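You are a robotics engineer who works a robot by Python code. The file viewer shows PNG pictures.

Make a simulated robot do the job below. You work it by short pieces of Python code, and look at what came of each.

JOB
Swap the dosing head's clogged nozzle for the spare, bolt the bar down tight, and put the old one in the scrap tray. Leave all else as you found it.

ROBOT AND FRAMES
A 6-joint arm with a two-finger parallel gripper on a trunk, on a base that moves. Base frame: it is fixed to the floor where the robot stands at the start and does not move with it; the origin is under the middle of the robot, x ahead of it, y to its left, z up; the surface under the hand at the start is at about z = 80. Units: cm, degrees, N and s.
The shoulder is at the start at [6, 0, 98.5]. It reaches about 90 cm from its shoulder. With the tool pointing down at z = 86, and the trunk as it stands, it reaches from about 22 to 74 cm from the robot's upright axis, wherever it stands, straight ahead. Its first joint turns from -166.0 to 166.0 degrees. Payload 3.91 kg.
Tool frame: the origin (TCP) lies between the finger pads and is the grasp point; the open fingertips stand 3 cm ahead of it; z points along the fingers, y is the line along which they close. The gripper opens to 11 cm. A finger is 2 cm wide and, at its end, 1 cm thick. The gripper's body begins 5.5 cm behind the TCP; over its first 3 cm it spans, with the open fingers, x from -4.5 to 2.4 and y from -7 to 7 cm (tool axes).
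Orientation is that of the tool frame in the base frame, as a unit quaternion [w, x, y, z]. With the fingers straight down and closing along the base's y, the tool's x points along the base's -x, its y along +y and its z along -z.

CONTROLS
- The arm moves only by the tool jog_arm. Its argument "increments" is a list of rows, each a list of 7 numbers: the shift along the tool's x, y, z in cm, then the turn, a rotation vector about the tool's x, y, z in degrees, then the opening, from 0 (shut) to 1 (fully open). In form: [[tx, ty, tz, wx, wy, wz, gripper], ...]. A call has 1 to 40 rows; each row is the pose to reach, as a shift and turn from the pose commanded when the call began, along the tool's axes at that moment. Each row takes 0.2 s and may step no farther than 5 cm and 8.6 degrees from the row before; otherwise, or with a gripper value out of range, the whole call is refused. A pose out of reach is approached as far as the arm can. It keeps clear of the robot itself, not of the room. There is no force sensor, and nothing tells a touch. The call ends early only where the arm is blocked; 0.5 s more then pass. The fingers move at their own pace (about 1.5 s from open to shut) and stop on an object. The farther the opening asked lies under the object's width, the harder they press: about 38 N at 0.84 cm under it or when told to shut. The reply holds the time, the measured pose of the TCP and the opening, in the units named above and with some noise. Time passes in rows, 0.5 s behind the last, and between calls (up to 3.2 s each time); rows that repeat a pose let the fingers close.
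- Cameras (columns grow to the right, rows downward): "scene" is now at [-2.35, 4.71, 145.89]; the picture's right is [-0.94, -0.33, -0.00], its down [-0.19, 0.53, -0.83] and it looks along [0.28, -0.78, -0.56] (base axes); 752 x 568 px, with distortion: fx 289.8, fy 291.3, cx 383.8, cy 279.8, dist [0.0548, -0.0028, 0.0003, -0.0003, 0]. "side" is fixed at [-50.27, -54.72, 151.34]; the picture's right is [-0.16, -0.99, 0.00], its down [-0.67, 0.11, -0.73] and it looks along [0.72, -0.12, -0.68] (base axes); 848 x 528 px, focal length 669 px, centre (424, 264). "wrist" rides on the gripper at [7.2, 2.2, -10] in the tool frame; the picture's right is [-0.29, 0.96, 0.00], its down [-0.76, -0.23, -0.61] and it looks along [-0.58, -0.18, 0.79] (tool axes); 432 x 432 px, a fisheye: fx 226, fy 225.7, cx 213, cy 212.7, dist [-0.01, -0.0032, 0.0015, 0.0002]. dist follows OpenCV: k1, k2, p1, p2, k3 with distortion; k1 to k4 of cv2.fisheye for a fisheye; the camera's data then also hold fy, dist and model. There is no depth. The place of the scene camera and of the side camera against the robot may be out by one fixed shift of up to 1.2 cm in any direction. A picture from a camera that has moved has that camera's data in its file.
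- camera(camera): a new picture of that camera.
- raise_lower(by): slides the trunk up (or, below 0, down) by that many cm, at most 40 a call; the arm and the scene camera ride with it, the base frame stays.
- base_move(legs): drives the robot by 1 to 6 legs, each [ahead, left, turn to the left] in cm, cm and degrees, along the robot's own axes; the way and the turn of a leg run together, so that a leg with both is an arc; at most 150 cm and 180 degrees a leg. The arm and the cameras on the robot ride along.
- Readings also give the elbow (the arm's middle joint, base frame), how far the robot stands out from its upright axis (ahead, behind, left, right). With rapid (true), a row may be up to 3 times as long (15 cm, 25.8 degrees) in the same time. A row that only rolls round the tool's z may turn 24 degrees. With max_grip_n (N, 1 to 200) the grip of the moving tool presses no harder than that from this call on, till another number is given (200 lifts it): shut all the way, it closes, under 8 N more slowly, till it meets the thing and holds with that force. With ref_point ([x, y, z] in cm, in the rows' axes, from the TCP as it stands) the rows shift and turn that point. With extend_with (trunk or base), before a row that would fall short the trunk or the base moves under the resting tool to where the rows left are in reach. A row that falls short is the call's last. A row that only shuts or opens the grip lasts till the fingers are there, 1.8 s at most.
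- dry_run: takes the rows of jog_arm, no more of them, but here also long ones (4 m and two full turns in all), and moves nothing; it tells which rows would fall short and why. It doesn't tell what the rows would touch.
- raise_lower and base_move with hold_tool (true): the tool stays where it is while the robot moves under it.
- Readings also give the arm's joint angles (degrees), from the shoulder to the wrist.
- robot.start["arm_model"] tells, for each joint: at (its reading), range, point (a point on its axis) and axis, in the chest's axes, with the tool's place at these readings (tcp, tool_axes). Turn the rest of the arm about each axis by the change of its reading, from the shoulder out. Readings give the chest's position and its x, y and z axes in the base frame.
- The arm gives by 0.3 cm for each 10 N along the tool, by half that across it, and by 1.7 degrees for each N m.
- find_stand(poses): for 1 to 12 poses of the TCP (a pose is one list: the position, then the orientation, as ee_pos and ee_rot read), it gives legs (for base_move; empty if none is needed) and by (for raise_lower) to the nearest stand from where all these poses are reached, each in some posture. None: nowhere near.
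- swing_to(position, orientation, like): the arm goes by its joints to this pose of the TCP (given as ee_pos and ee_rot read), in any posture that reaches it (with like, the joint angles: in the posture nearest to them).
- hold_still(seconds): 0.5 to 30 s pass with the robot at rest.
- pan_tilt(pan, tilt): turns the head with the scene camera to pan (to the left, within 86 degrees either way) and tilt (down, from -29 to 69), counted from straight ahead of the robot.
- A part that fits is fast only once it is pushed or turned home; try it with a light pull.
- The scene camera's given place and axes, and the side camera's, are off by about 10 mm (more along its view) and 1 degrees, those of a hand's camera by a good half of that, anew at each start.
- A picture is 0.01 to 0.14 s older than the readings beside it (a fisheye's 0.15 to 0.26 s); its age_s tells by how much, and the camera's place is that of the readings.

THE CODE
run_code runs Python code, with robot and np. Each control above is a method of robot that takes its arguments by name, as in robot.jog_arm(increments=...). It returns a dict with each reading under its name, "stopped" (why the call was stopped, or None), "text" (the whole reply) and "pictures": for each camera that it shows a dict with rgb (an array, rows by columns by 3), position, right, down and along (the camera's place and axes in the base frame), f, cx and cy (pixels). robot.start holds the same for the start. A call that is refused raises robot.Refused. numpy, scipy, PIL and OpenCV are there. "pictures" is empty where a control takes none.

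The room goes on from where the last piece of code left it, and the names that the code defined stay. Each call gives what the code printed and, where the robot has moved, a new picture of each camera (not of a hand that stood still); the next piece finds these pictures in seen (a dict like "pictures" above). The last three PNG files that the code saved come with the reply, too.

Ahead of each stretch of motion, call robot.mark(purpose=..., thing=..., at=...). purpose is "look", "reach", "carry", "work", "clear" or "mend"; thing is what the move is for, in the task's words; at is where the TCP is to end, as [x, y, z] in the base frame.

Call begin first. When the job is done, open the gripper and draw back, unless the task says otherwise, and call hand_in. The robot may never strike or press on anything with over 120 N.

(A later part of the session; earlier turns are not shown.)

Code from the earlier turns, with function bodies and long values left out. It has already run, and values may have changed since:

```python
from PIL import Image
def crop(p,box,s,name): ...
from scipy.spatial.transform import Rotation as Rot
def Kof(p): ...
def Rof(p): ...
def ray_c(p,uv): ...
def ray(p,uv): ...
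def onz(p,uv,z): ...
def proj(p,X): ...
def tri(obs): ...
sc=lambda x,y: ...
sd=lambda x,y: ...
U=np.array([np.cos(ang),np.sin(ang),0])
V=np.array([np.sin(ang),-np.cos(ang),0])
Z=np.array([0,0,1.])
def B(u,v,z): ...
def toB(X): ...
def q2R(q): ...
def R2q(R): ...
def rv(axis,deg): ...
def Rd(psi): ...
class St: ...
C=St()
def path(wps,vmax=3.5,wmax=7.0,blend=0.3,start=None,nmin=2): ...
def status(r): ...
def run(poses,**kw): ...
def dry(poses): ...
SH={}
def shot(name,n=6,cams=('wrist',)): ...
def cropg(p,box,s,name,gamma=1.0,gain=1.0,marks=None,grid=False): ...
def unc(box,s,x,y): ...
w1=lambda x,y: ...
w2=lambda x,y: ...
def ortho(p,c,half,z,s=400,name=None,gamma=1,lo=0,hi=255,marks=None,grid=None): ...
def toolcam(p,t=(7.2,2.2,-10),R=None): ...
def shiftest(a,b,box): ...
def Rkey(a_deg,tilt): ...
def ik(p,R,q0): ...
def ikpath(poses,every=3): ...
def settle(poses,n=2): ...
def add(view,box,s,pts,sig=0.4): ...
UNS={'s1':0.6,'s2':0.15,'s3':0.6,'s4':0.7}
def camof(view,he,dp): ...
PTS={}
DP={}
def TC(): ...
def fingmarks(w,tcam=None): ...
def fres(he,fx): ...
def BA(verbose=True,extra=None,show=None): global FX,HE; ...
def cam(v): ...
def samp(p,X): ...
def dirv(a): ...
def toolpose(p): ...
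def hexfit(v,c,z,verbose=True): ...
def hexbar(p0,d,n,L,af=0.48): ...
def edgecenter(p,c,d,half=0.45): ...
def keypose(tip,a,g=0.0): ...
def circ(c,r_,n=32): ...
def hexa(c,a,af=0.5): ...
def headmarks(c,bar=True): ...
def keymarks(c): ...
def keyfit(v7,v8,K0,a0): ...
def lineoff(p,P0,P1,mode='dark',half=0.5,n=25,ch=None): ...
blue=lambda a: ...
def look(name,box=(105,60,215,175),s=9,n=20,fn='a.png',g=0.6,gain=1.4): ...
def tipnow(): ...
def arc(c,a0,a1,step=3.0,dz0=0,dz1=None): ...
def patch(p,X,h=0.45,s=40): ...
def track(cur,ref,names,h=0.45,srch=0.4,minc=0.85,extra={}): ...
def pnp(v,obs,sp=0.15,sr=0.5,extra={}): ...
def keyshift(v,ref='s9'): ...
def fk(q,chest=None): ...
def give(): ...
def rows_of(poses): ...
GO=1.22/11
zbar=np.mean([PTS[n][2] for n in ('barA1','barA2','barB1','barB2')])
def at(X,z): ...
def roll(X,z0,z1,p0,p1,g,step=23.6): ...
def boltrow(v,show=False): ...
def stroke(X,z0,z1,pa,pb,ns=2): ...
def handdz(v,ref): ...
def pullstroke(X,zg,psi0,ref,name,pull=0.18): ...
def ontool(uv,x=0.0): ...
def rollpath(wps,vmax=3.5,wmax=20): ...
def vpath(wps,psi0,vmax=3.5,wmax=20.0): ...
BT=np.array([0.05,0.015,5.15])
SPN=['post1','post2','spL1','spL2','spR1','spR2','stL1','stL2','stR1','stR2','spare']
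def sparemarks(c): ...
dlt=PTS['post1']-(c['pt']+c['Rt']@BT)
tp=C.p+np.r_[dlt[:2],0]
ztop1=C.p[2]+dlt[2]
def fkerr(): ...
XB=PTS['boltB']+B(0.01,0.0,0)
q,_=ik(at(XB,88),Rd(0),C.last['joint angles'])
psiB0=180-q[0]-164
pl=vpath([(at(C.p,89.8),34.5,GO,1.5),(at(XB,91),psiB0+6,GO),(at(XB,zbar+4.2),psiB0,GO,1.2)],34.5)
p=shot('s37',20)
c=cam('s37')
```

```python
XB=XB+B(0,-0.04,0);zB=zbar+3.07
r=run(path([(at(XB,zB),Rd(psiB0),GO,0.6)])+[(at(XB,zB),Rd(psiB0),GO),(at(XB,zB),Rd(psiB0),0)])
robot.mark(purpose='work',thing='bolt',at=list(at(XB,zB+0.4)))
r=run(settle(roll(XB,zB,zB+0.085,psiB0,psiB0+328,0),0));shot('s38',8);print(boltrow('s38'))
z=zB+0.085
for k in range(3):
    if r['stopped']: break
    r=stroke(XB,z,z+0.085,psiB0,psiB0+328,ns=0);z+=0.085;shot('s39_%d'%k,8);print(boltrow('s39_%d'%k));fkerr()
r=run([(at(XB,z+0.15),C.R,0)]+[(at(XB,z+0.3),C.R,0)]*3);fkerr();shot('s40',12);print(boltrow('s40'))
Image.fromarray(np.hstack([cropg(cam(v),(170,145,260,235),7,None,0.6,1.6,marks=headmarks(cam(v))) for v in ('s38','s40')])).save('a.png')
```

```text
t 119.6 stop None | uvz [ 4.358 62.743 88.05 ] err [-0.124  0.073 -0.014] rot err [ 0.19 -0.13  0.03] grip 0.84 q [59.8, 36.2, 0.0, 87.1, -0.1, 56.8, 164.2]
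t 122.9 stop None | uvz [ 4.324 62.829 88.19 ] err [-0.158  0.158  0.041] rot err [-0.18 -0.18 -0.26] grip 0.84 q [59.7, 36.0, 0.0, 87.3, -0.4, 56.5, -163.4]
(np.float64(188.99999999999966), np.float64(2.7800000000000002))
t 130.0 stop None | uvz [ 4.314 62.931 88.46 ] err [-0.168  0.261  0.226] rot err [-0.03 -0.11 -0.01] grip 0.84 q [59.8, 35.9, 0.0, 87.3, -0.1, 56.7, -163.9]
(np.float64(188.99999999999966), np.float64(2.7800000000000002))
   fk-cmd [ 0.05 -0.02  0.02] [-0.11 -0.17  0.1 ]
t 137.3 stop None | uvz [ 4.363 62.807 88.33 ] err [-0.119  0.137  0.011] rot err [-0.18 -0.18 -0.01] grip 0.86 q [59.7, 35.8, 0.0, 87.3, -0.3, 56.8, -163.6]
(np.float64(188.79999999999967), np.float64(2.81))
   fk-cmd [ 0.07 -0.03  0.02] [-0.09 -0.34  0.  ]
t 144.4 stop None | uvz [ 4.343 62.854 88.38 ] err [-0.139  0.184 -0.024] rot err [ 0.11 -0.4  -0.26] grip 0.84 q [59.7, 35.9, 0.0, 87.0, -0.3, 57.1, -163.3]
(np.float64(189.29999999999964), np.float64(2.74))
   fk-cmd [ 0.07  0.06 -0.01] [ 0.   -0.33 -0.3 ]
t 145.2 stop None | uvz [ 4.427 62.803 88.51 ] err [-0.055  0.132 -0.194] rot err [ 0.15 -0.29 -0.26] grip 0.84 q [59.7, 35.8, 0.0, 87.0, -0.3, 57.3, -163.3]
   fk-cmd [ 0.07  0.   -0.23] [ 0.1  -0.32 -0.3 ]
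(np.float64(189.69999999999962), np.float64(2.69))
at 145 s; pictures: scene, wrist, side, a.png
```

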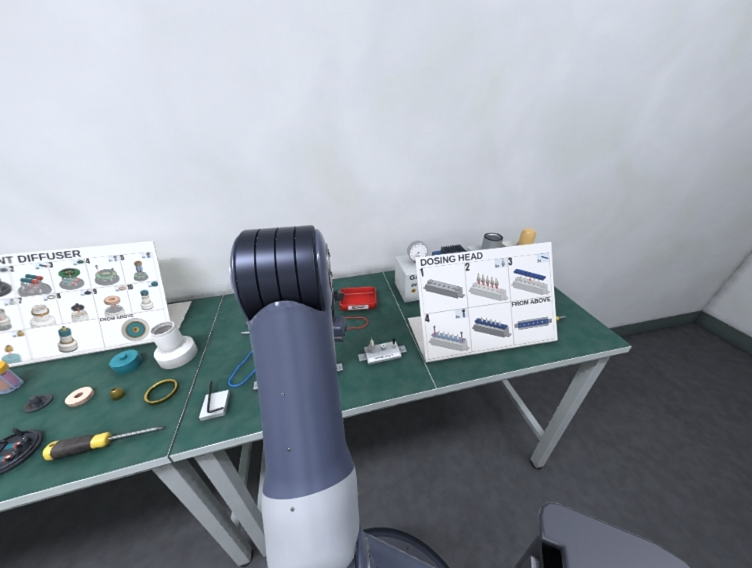

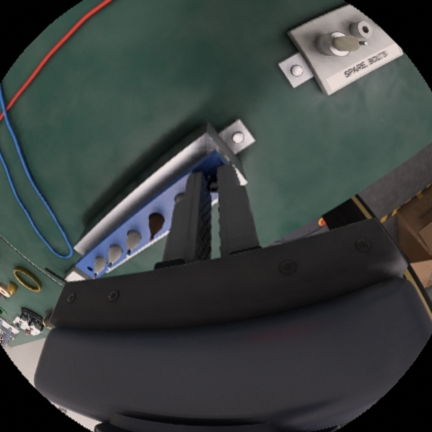

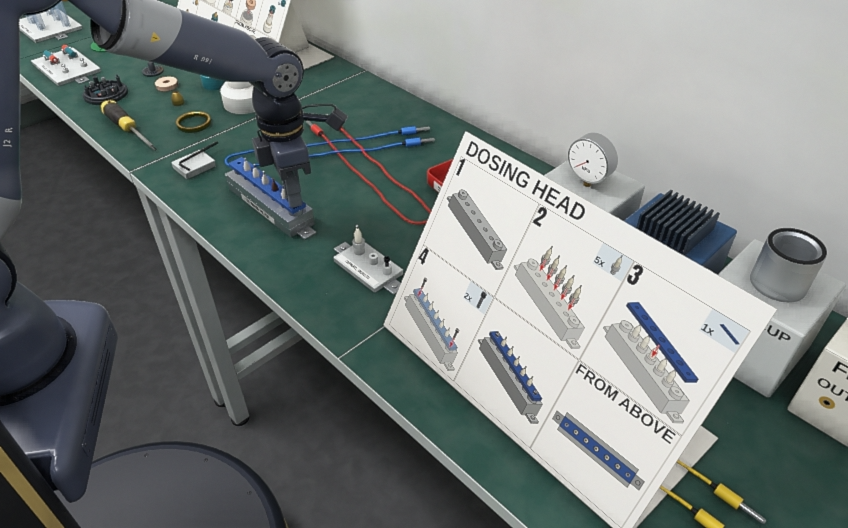

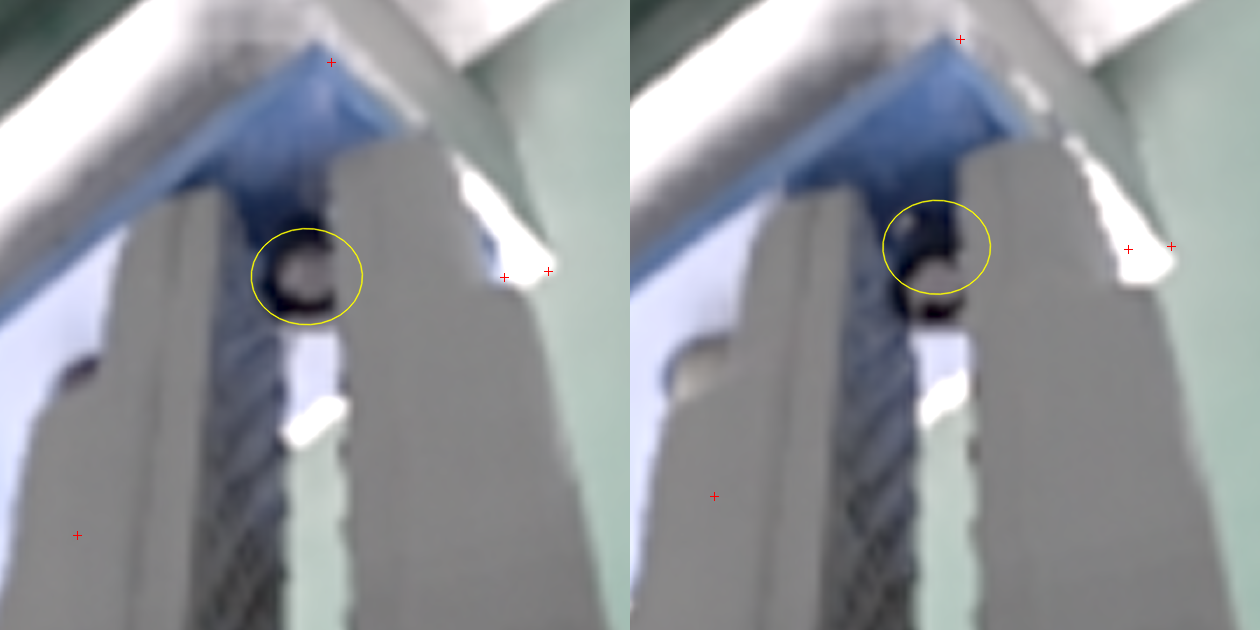

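```python
pa,pb=psiB0,psiB0+328
ps=[(at(XB,z+0.03),Rd(pb),0),(at(XB,z+0.03),Rd(pb),GO)]+roll(XB,z+0.03,z+0.02,pb,pa,GO)+[(at(XB,z+0.02),Rd(pa),GO),(at(XB,z+0.02),Rd(pa),0)]+roll(XB,z+0.02,z+0.16,pa,pb,0)+[(at(XB,z+0.3),Rd(pb),0)]+[(at(XB,z+0.42),Rd(pb),0)]*2
r=run(ps);fkerr();shot('s41',12);print(boltrow('s41'))
```

```text
t 152.9 stop None | uvz [ 4.54  62.868 88.84 ] err [0.057 0.197 0.016] rot err [-0.14 -0.44  0.47] grip 0.89 q [59.6, 35.4, 0.0, 87.0, -0.4, 57.5, -163.9]
   fk-cmd [ 0.12  0.01 -0.03] [-0.09 -0.42  0.45]
(np.float64(189.9999999999996), np.float64(2.65))
at 153 s; pictures: scene, wrist, side
```

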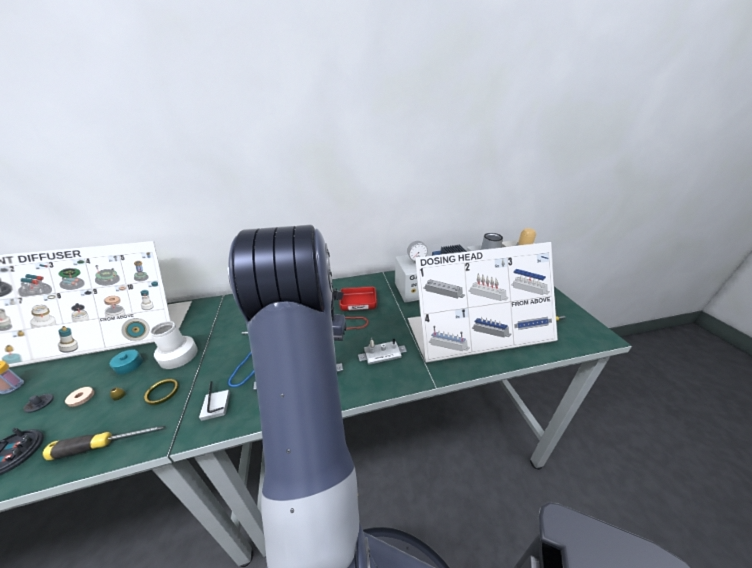

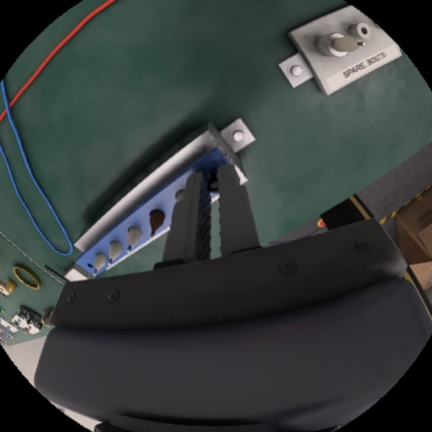

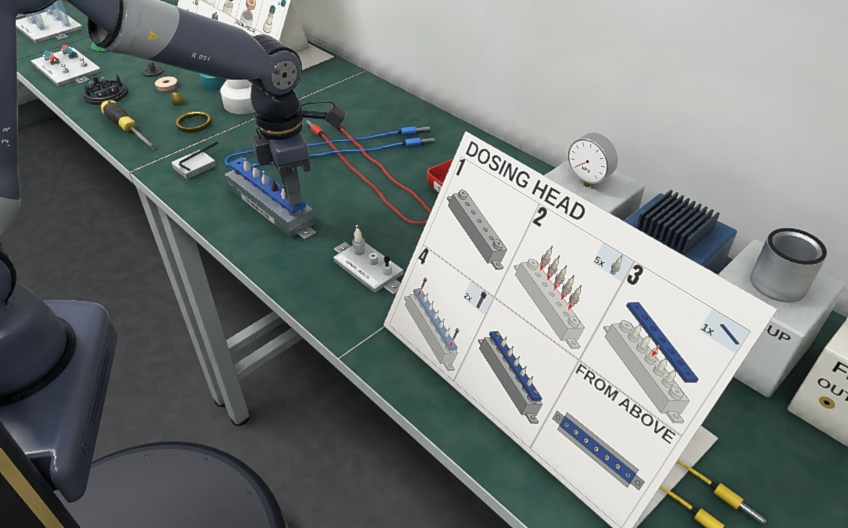

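```python
P2=PTS['post2'].copy();BT2=np.array([0.05,0.0,5.08])
tp=at(P2,88.1)-Rd(124.5)@np.r_[BT2[:2],0]
robot.mark(purpose='carry',thing='bolt',at=list(at(tp,86.3)))
pl=vpath([(at(XB,91.0),pb,0,1.0),(at(XB,92.8)-1.0*U,pb-12,0,2),(at(tp,92.6),138,0),(at(tp,90.5),126,0,2),(tp,124.5,0,1.2)],pb)
print(len(pl));Q=ikpath(pl,0)
r=run(settle(pl,2))
p=shot('s42',20);ps=shot('s42',20,('side',));c=cam('s42')
cropg(c,(130,90,310,215),7,'a.png',0.7,1.2,marks=sparemarks(c)+[proj(TC(),[(0,0,3),BT2])])
cs=dict(cam('s2_side'));cs['f32']=ps['f32'];tw=c['pt']+c['Rt']@BT2
cropg(cs,(345,215,410,285),12,'b.png',0.7,marks=[proj(cs,[tw,tw+2*Z]),proj(cs,PTS['post2'])[0]])
```

```text
24
min [  60.   32.   70.    0.   58. -164.] max [ 78.  45.  87.   0.  69. -22.] maxstep [1. 1. 1. 0. 2. 8.]
t 158.2 stop None | uvz [-11.933  65.525  88.07 ] err [-0.144  0.063 -0.03 ] rot err [0.   0.   0.47] grip 0.89 q [77.7, 44.4, 0.0, 72.5, -0.1, 63.1, -22.6]
at 158 s; pictures: scene, wrist, side, a.png, b.png
```

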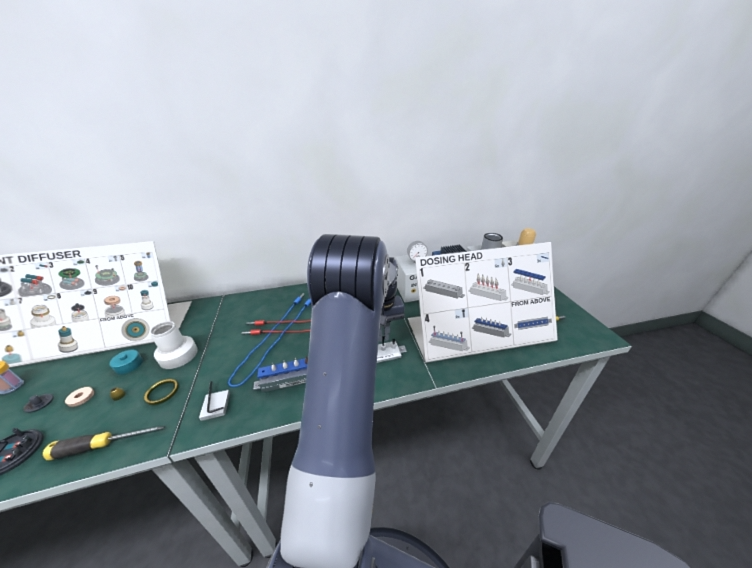

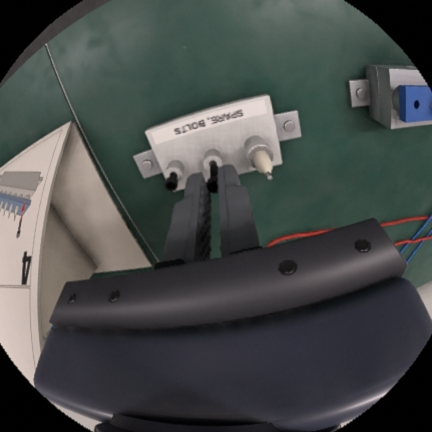

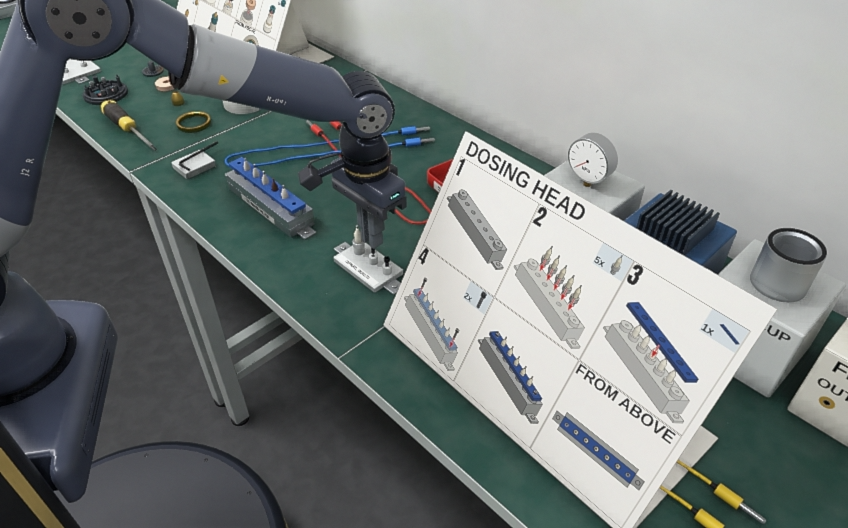

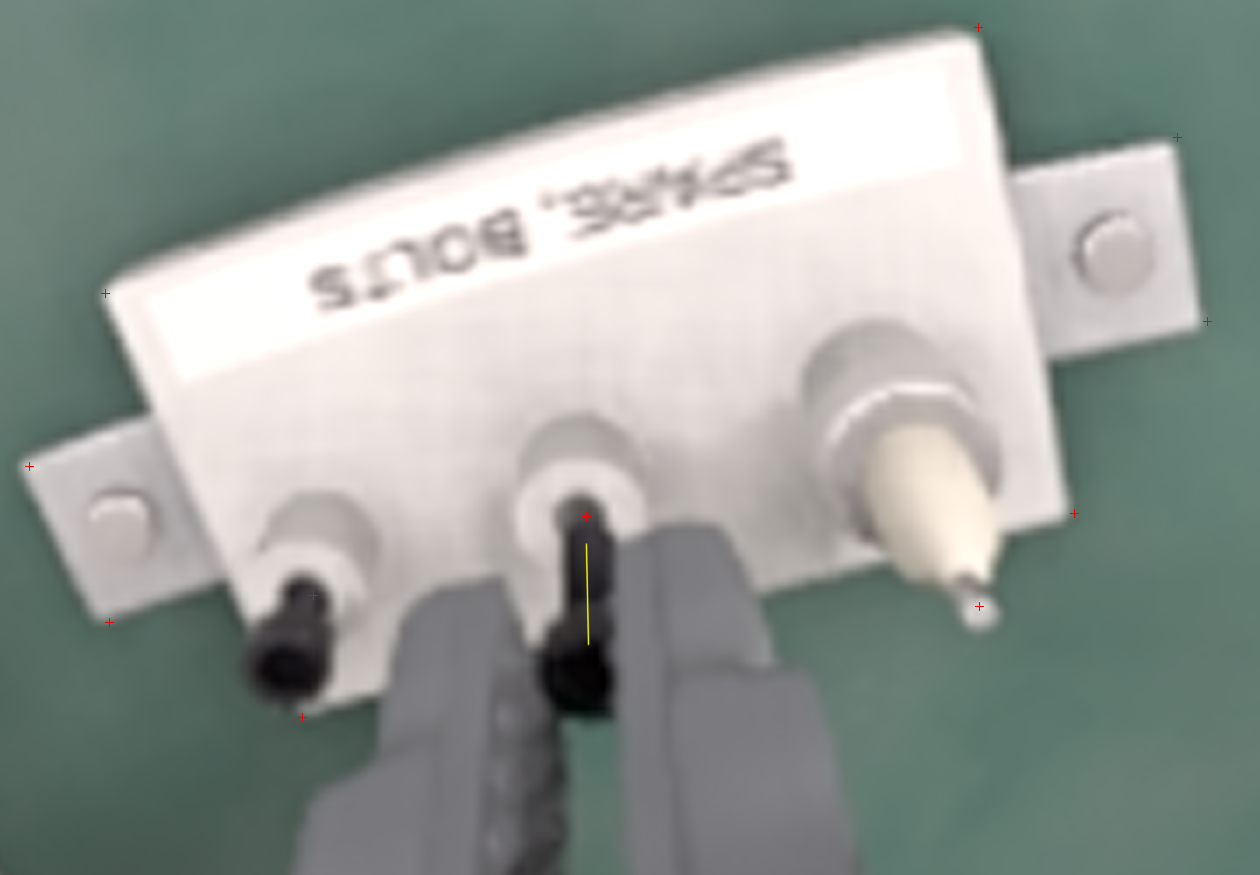

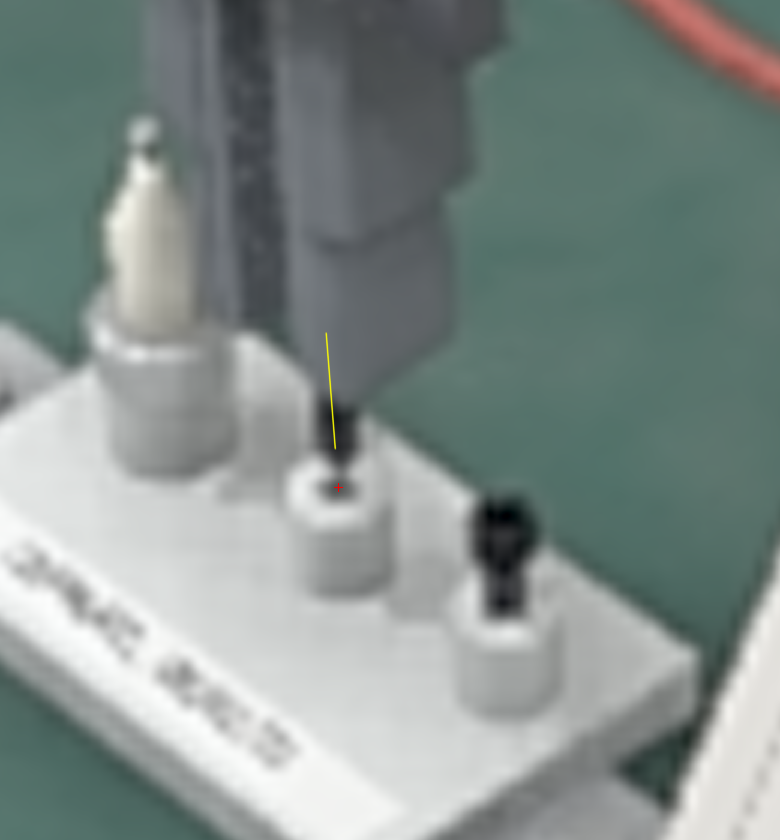

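```python
tp=C.p+B(-0.04,0.0,0);zt2=P2[2]+BT2[2]
r=run(settle(path([(at(tp,zt2+0.15),C.R,0,0.5),(at(tp,zt2-0.4),C.R,0,0.25),(at(tp,zt2-1.12),C.R,0,0.45)]),1));fkerr()
p=shot('s43',12);c=cam('s43')
cropg(c,(140,110,300,215),6,'a.png',0.7,1.2,marks=sparemarks(c)+[proj(TC(),[(0,0,3),BT2])])
```

```text
t 159.7 stop None | uvz [-11.933  65.562  86.41 ] err [-0.104  0.099  0.112] rot err [ 0.05 -0.15 -0.04] grip 0.89 q [77.7, 46.0, 0.0, 73.3, -0.2, 60.8, -22.0]
   fk-cmd [ 0.13 -0.06  0.03] [ 0.15 -0.21 -0.09]
at 160 s; pictures: scene, wrist, side, a.png
```

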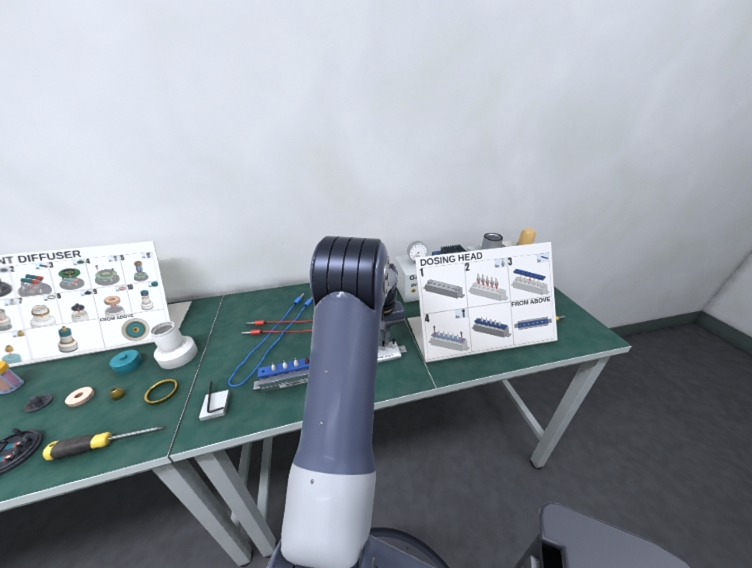

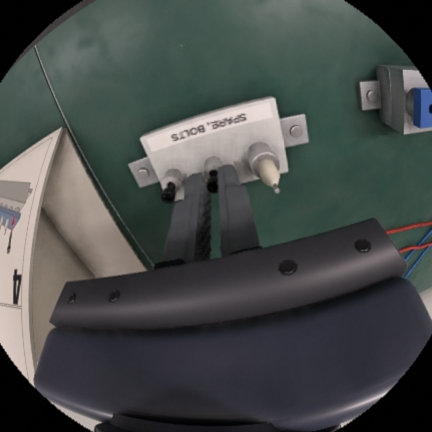

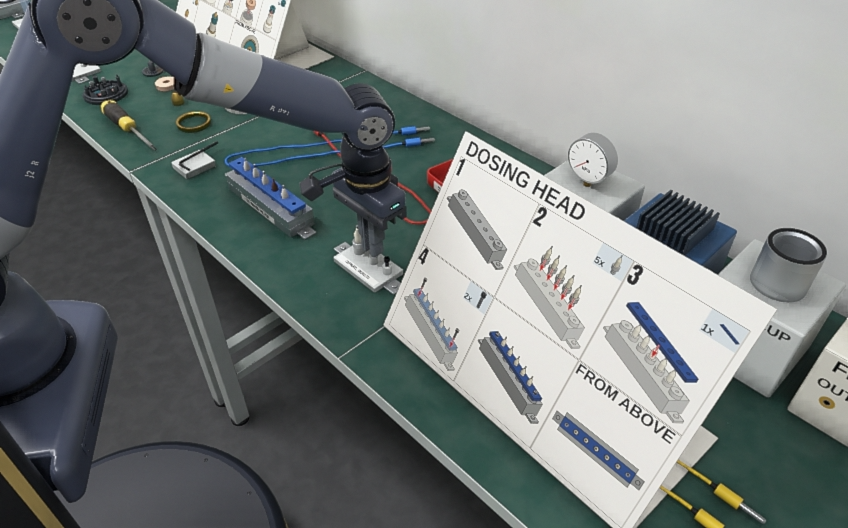

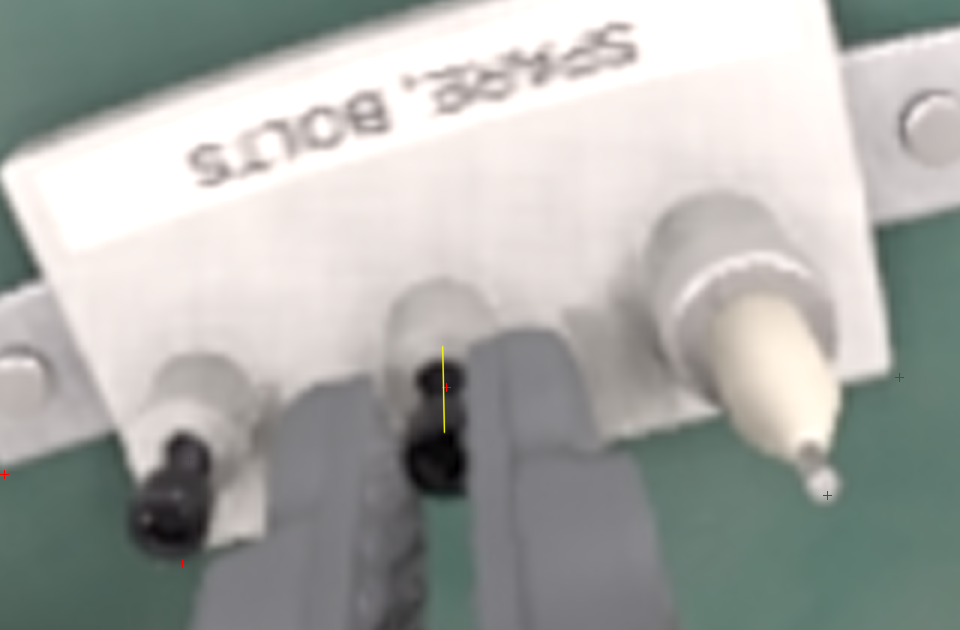

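```python
POST2=(C.p.copy(),124.5)
barC=np.mean([PTS[n] for n in ('barA1','barA2','barB1','barB2')],0);print(toB(barC),toB(PTS['n3']))
dv=PTS['n1']-PTS['n5'];psiH=np.degrees(np.arctan2(dv[1],dv[0]));print(psiH)
robot.mark(purpose='clear',thing='bolt',at=list(C.p+4*Z))
r=run([(C.p,C.R,GO),(C.p,C.R,GO)])
gB=4.0/11
pl=vpath([(at(C.p,90.2),124.5,GO,1.6),(at(C.p,91.3)+3*U,112,GO),(at(barC,91.5),psiH+3,gB),(at(barC,89.5),psiH,gB,1.5),(at(barC,zbar+2.48),psiH,gB,1.0)],124.5)
robot.mark(purpose='reach',thing='bar',at=list(at(barC,zbar+2.48)))
r=run(settle(pl,2));fkerr()
p=shot('s44',20);c=cam('s44');shot('s44',10,('side',))
cropg(c,(90,20,310,270),4.5,'a.png',0.7,1.2,marks=headmarks(c)+fingmarks(p['grip']))
```

```text
[12.638 62.722 84.985] [12.627 62.704 87.288]
34.230341731902335
t 160.3 stop None | uvz [-11.831  65.607  86.3  ] err [-0.002  0.145  0.002] rot err [ 0.15 -0.21 -0.04] grip 1.19 q [77.7, 46.1, 0.0, 73.1, -0.2, 60.9, -22.0]
t 164.6 stop None | uvz [12.495 62.839 87.59 ] err [-0.143  0.117  0.116] rot err [ 0.18 -0.18  0.07] grip 3.97 q [49.4, 37.0, 0.0, 87.0, -0.1, 56.2, 96.4]
   fk-cmd [0.15 0.01 0.04] [ 0.18 -0.18  0.03]
at 165 s; pictures: scene, wrist, side, a.png
```

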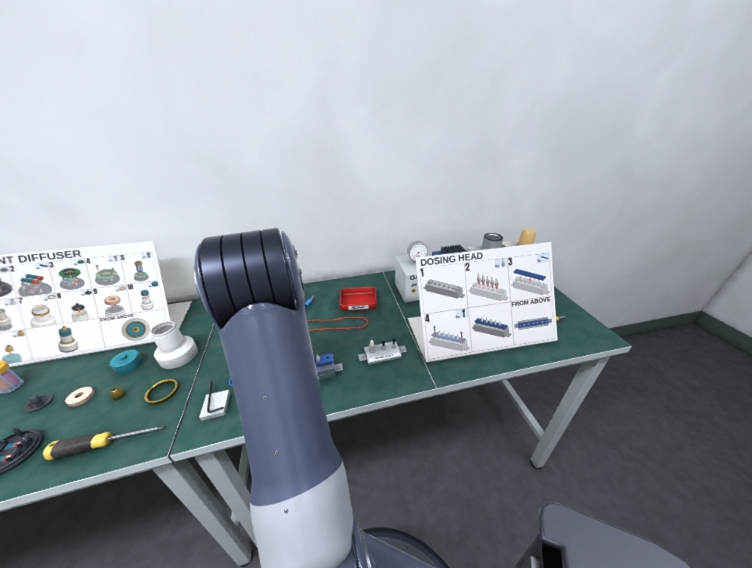

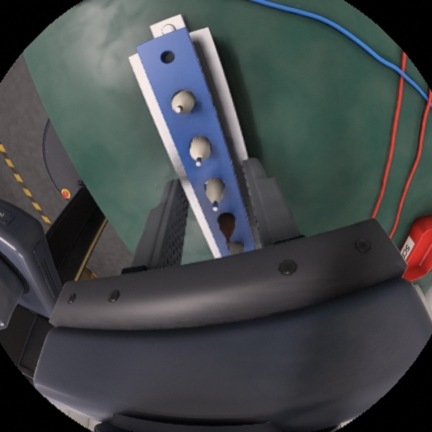

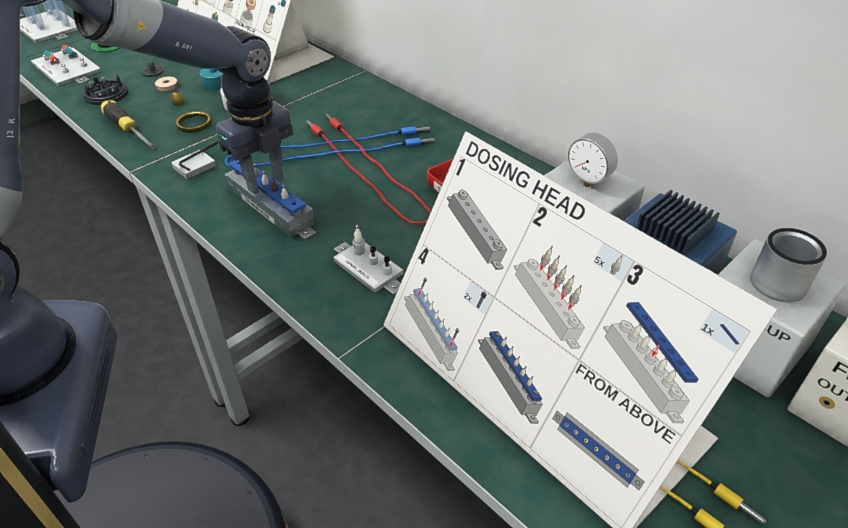

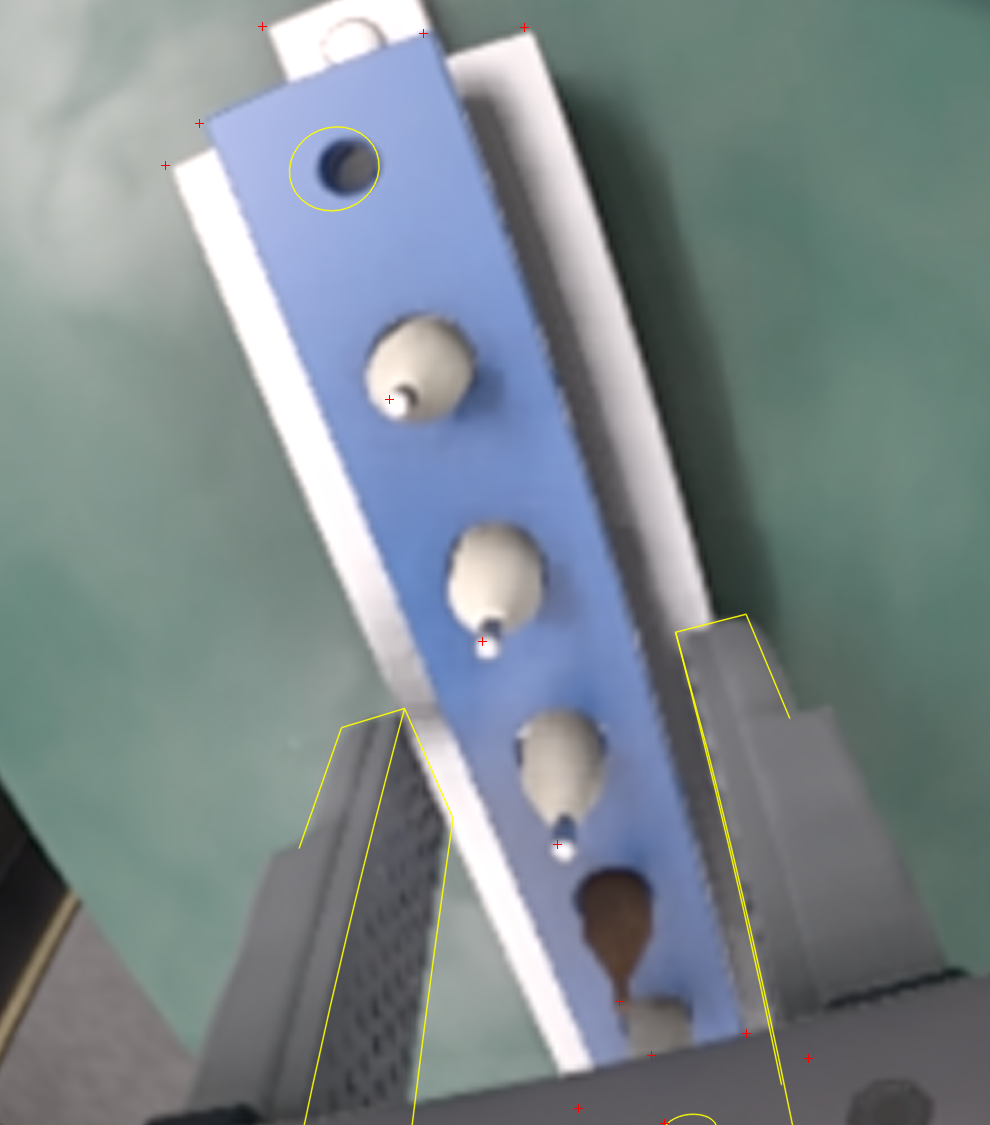

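```python
def pick(box,s,d): return {n:np.array(unc(box,s,*xy)) for n,xy in d.items()}
c=pnp('s44',pick((90,20),4.5,dict(tabA1=(267,27),bodA1=(172,168),bodA2=(532,31),n1=(396,405),n2=(486,647),n3=(563,850))),0.08,0.15)
print('bar corners',toB(onz(c,[unc((90,20),4.5,204,124),unc((90,20),4.5,430,32),unc((90,20),4.5,349,168)],zbar)))
print('hand',toB(c['pt']))
d=barC-c['pt'];pg=C.p+(d@V)*V+0.5*(d@U)*U
r=run([(pg,C.R,gB),(pg,C.R,0),(pg,C.R,0)]);fkerr()
BARGRIP=(pg.copy(),C.R.copy())
shot('s45',10)
robot.mark(purpose='carry',thing='bar',at=list(B(12.6,54.5,83.2)))
r=run(settle(path([(pg+1.0*Z,C.R,0,0.3)]),1));fkerr()
p=shot('s46',12);ps=shot('s46',10,('side',))
Image.fromarray(np.hstack([cropg(SH[v],(110,20,280,260),3.5,None,0.7) for v in ('s45','s46')])).save('a.png')
cropg(ps,(215,135,325,235),9,'b.png',0.7)
```

```text
s44 n 6 rms 0.19 d [ 0.08 -0.04 -0.03] rot [0.07 0.02 0.14] []
bar corners [[22.136 61.373 84.994]
 [22.153 64.151 84.994]
 [20.878 62.758 84.994]]
hand [12.715 62.681 87.441]
t 165.7 stop None | uvz [12.511 62.886 87.54 ] err [-0.089  0.123  0.066] rot err [ 0.21 -0.29  0.07] grip 2.79 q [49.4, 37.1, 0.0, 86.9, -0.2, 56.2, 96.4]
   fk-cmd [0.16 0.03 0.  ] [ 0.17 -0.26  0.09]
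t 167.0 stop None | uvz [12.782 62.951 88.46 ] err [ 0.182  0.188 -0.014] rot err [ 0.21 -0.29  0.21] grip 2.79 q [49.3, 36.2, 0.0, 86.4, -0.2, 57.6, 96.4]
   fk-cmd [ 0.25  0.04 -0.05] [ 0.17 -0.27  0.19]
at 167 s; pictures: scene, wrist, side, a.png, b.png
```

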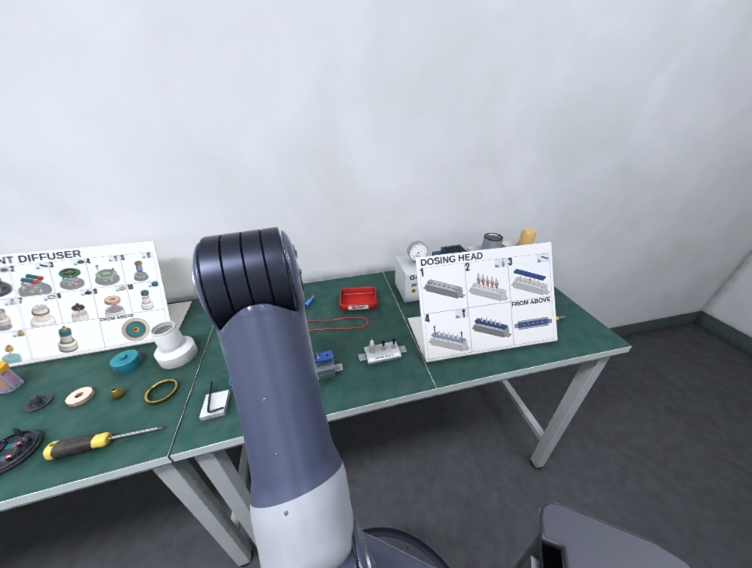

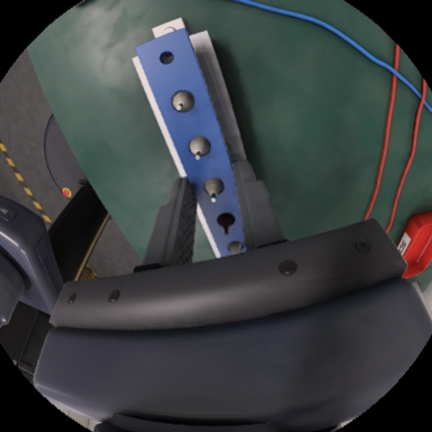

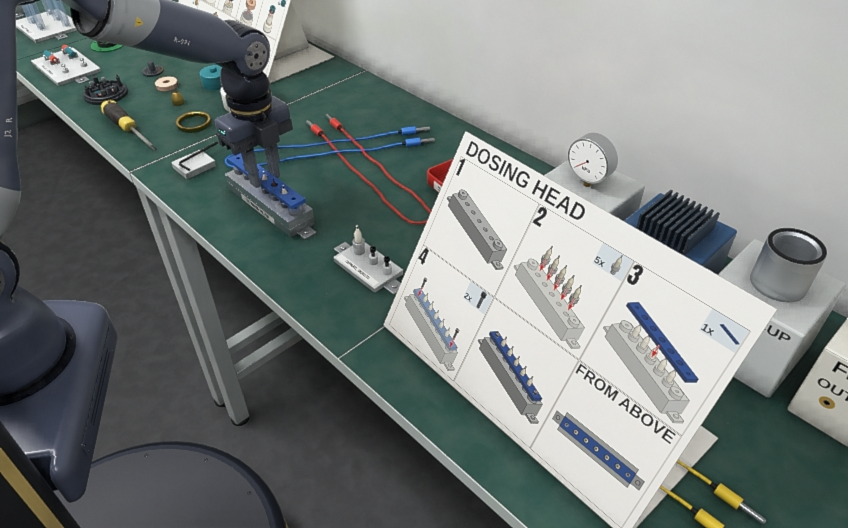

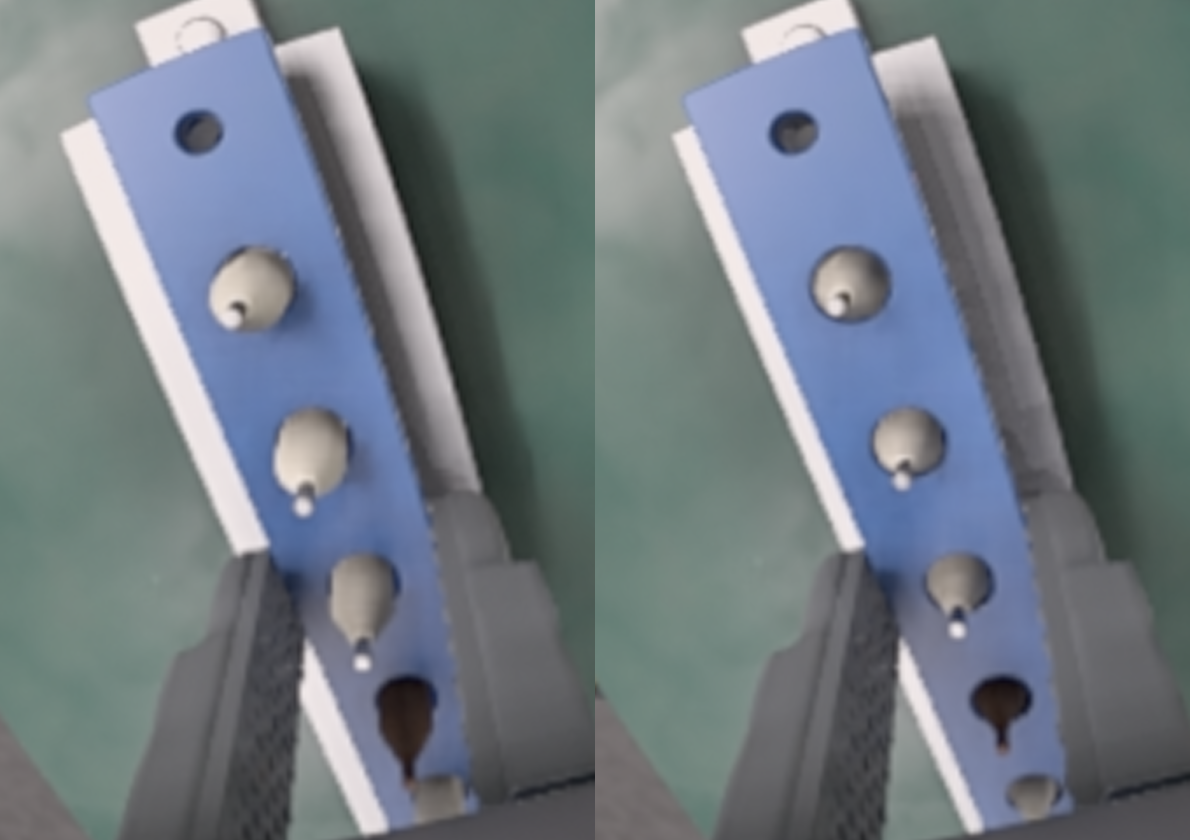

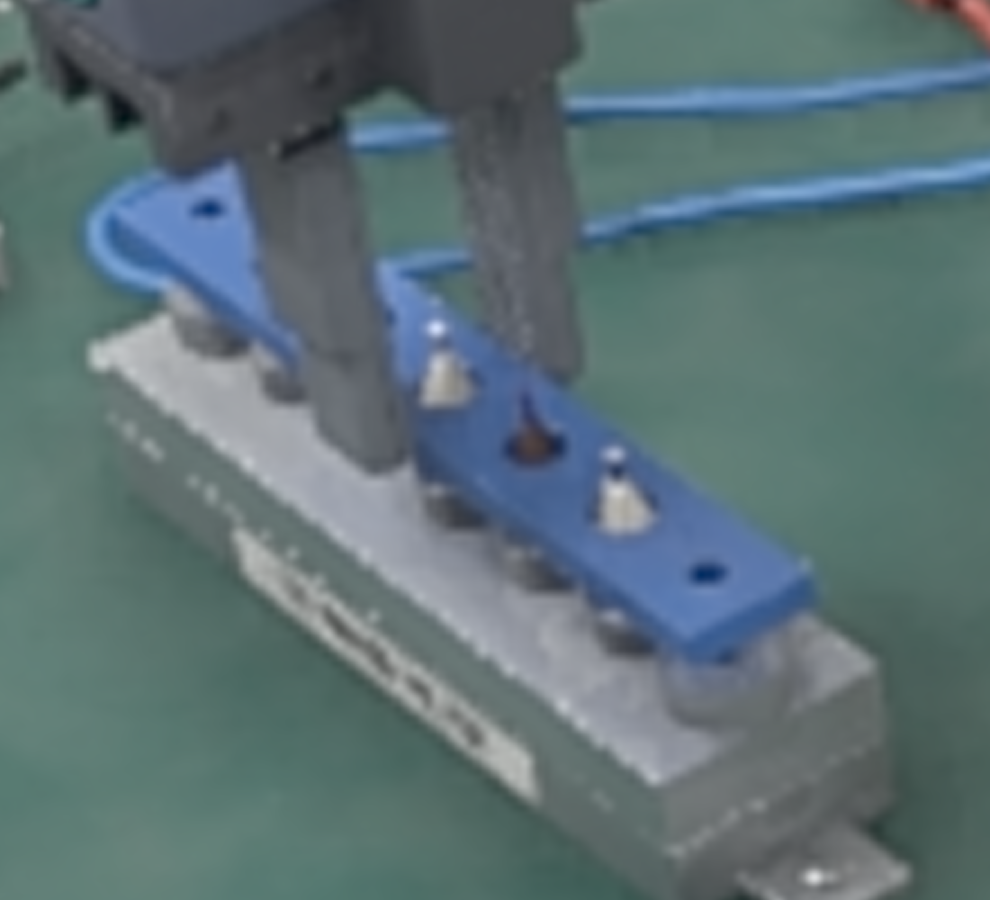

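```python
pg,Rb=BARGRIP
pb_=pg-8.2*V;pb_[2]=83.17
pl=path([(pg+3.4*Z,Rb,0,0.8),(pg+4.4*Z-0.5*V,Rb,0,1.5),(at(pb_,91.3)+1.0*V,Rb,0,2.5),(at(pb_,89),Rb,0,2.5),(at(pb_,84),Rb,0,2.0),(pb_,Rb,0,0.5)])
robot.mark(purpose='carry',thing='bar',at=list(pb_))
r=run(settle(pl,2));fkerr()
p=shot('s47',20);ps=shot('s47',20,('side',))
cropg(p,(100,0,400,270),3.6,'a.png',0.7,marks=headmarks(cam('s47')))
cropg(ps,(175,135,325,255),8,'b.png',0.7)
```

```text
t 170.1 stop None | uvz [12.624 54.689 83.17 ] err [0.025 0.126 0.   ] rot err [ 0.21 -0.29  0.21] grip 2.79 q [48.2, 32.9, 0.0, 105.0, -0.2, 42.3, 97.6]
   fk-cmd [ 0.08 -0.01 -0.01] [ 0.17 -0.23  0.13]
at 170 s; pictures: scene, wrist, side, a.png, b.png
```

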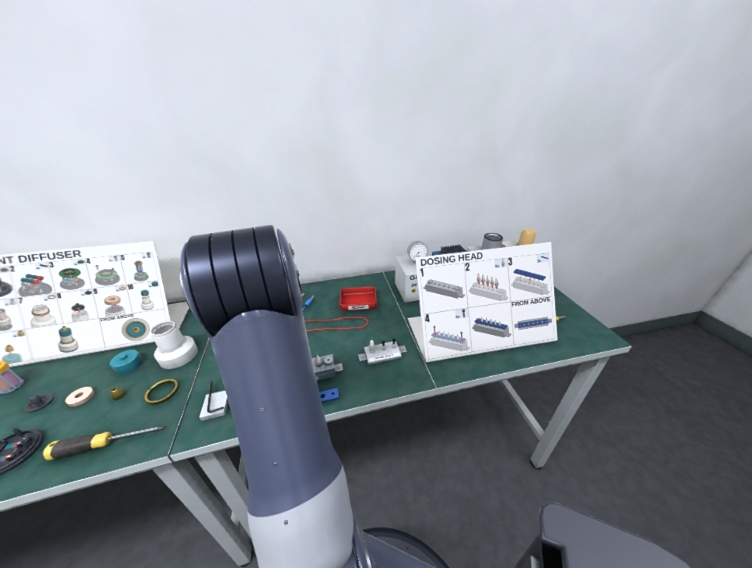

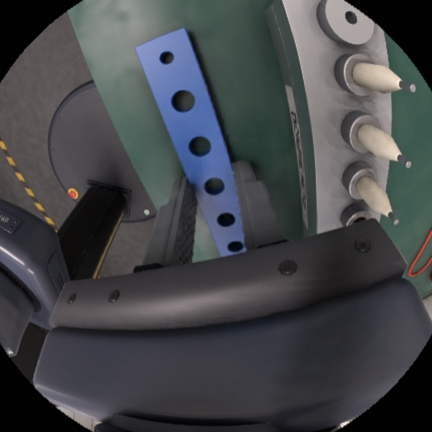

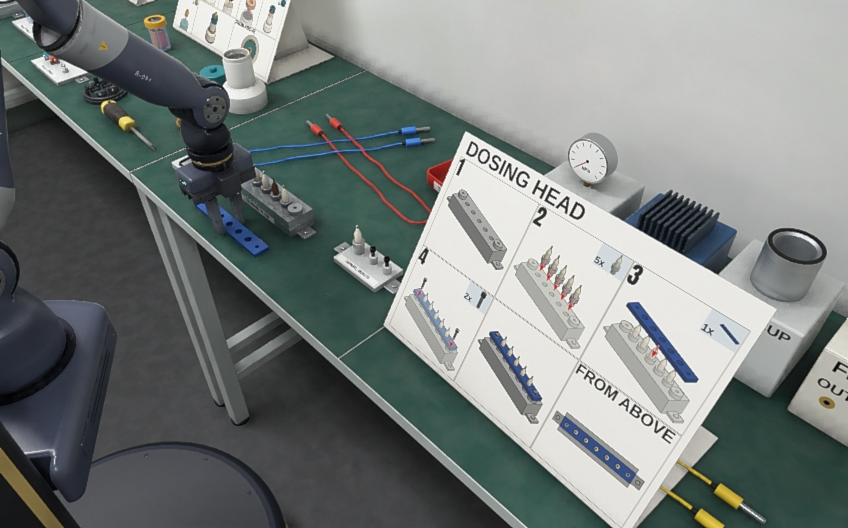

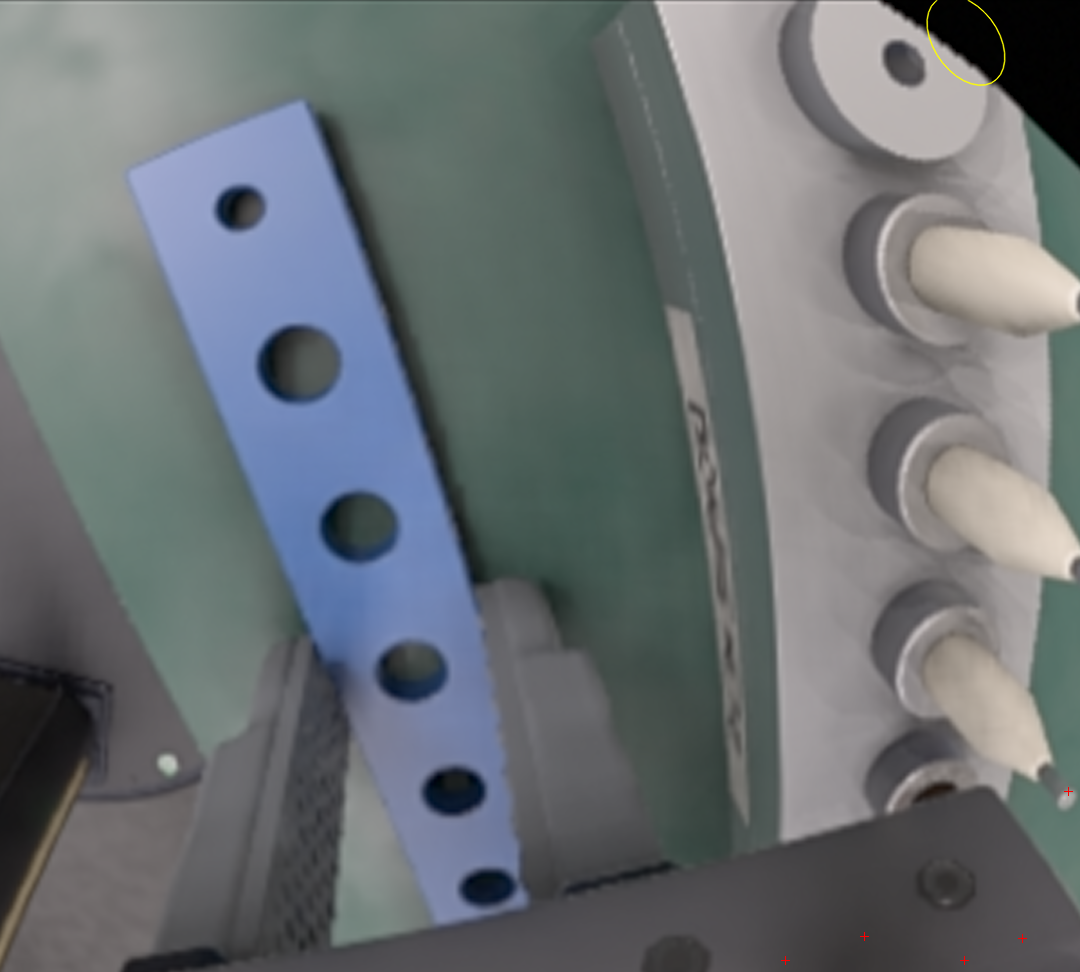

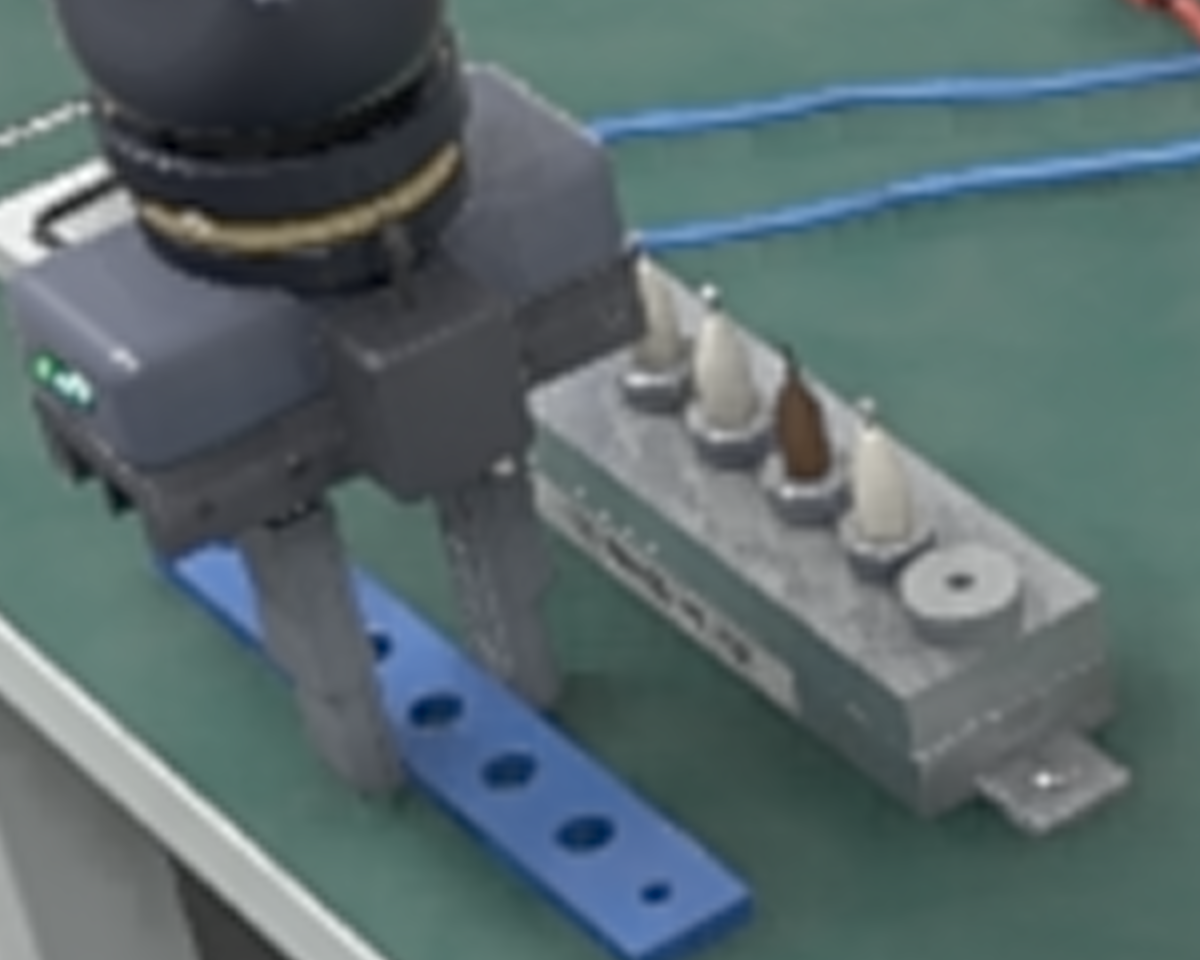

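```python
pb_=C.p-0.05*Z;BARDOWN=pb_.copy()
robot.mark(purpose='clear',thing='bar',at=list(pb_+6*Z))
r=run([(pb_,Rb,0),(pb_,Rb,gB),(pb_,Rb,gB)]);fkerr();shot('s48',8)
N4=PTS['n4'].copy();gN=2.0/11
pl=path([(at(pb_,86.5),Rb,gB,2.0),(at(pb_,90.5)+1.2*V-0.5*U,Rb,gB,3),(at(N4,91.4)-1.5*V,Rb,gB,3),(at(N4,90.6),Rb,gB,1.5),(at(N4,87.75),Rb,gB,1.0)])
pl=[(p_,R_,gB if i<3 else gN) for i,(p_,R_,g) in enumerate(pl)]
robot.mark(purpose='reach',thing='clogged nozzle',at=list(at(N4,87.75)))
r=run(settle(pl,2));fkerr()
p=shot('s49',20);c=cam('s49')
cropg(c,(110,0,300,250),4.5,'a.png',0.7,1.2,marks=headmarks(c)+fingmarks(p['grip']))
cropg(SH['s23'],(205,0,290,100),9,'b.png',0.7)
cropg(SH['s16'],(250,95,310,185),9,'c.png',0.7)
```

```text
t 171.0 stop None | uvz [12.624 54.725 83.14 ] err [0.024 0.162 0.02 ] rot err [ 0.21 -0.29  0.07] grip 3.96 q [48.2, 33.0, 0.0, 104.9, -0.2, 42.3, 97.6]
   fk-cmd [0.09 0.05 0.01] [ 0.17 -0.23  0.13]
t 173.7 stop None | uvz [ 9.95  62.728 87.83 ] err [0.109 0.017 0.08 ] rot err [ 0.32 -0.26  0.07] grip 1.95 q [52.8, 36.5, 0.0, 87.4, -0.2, 56.4, 92.9]
   fk-cmd [ 0.2  -0.04 -0.02] [ 0.28 -0.26  0.19]
at 174 s; pictures: scene, wrist, side, a.png, b.png, c.png
```

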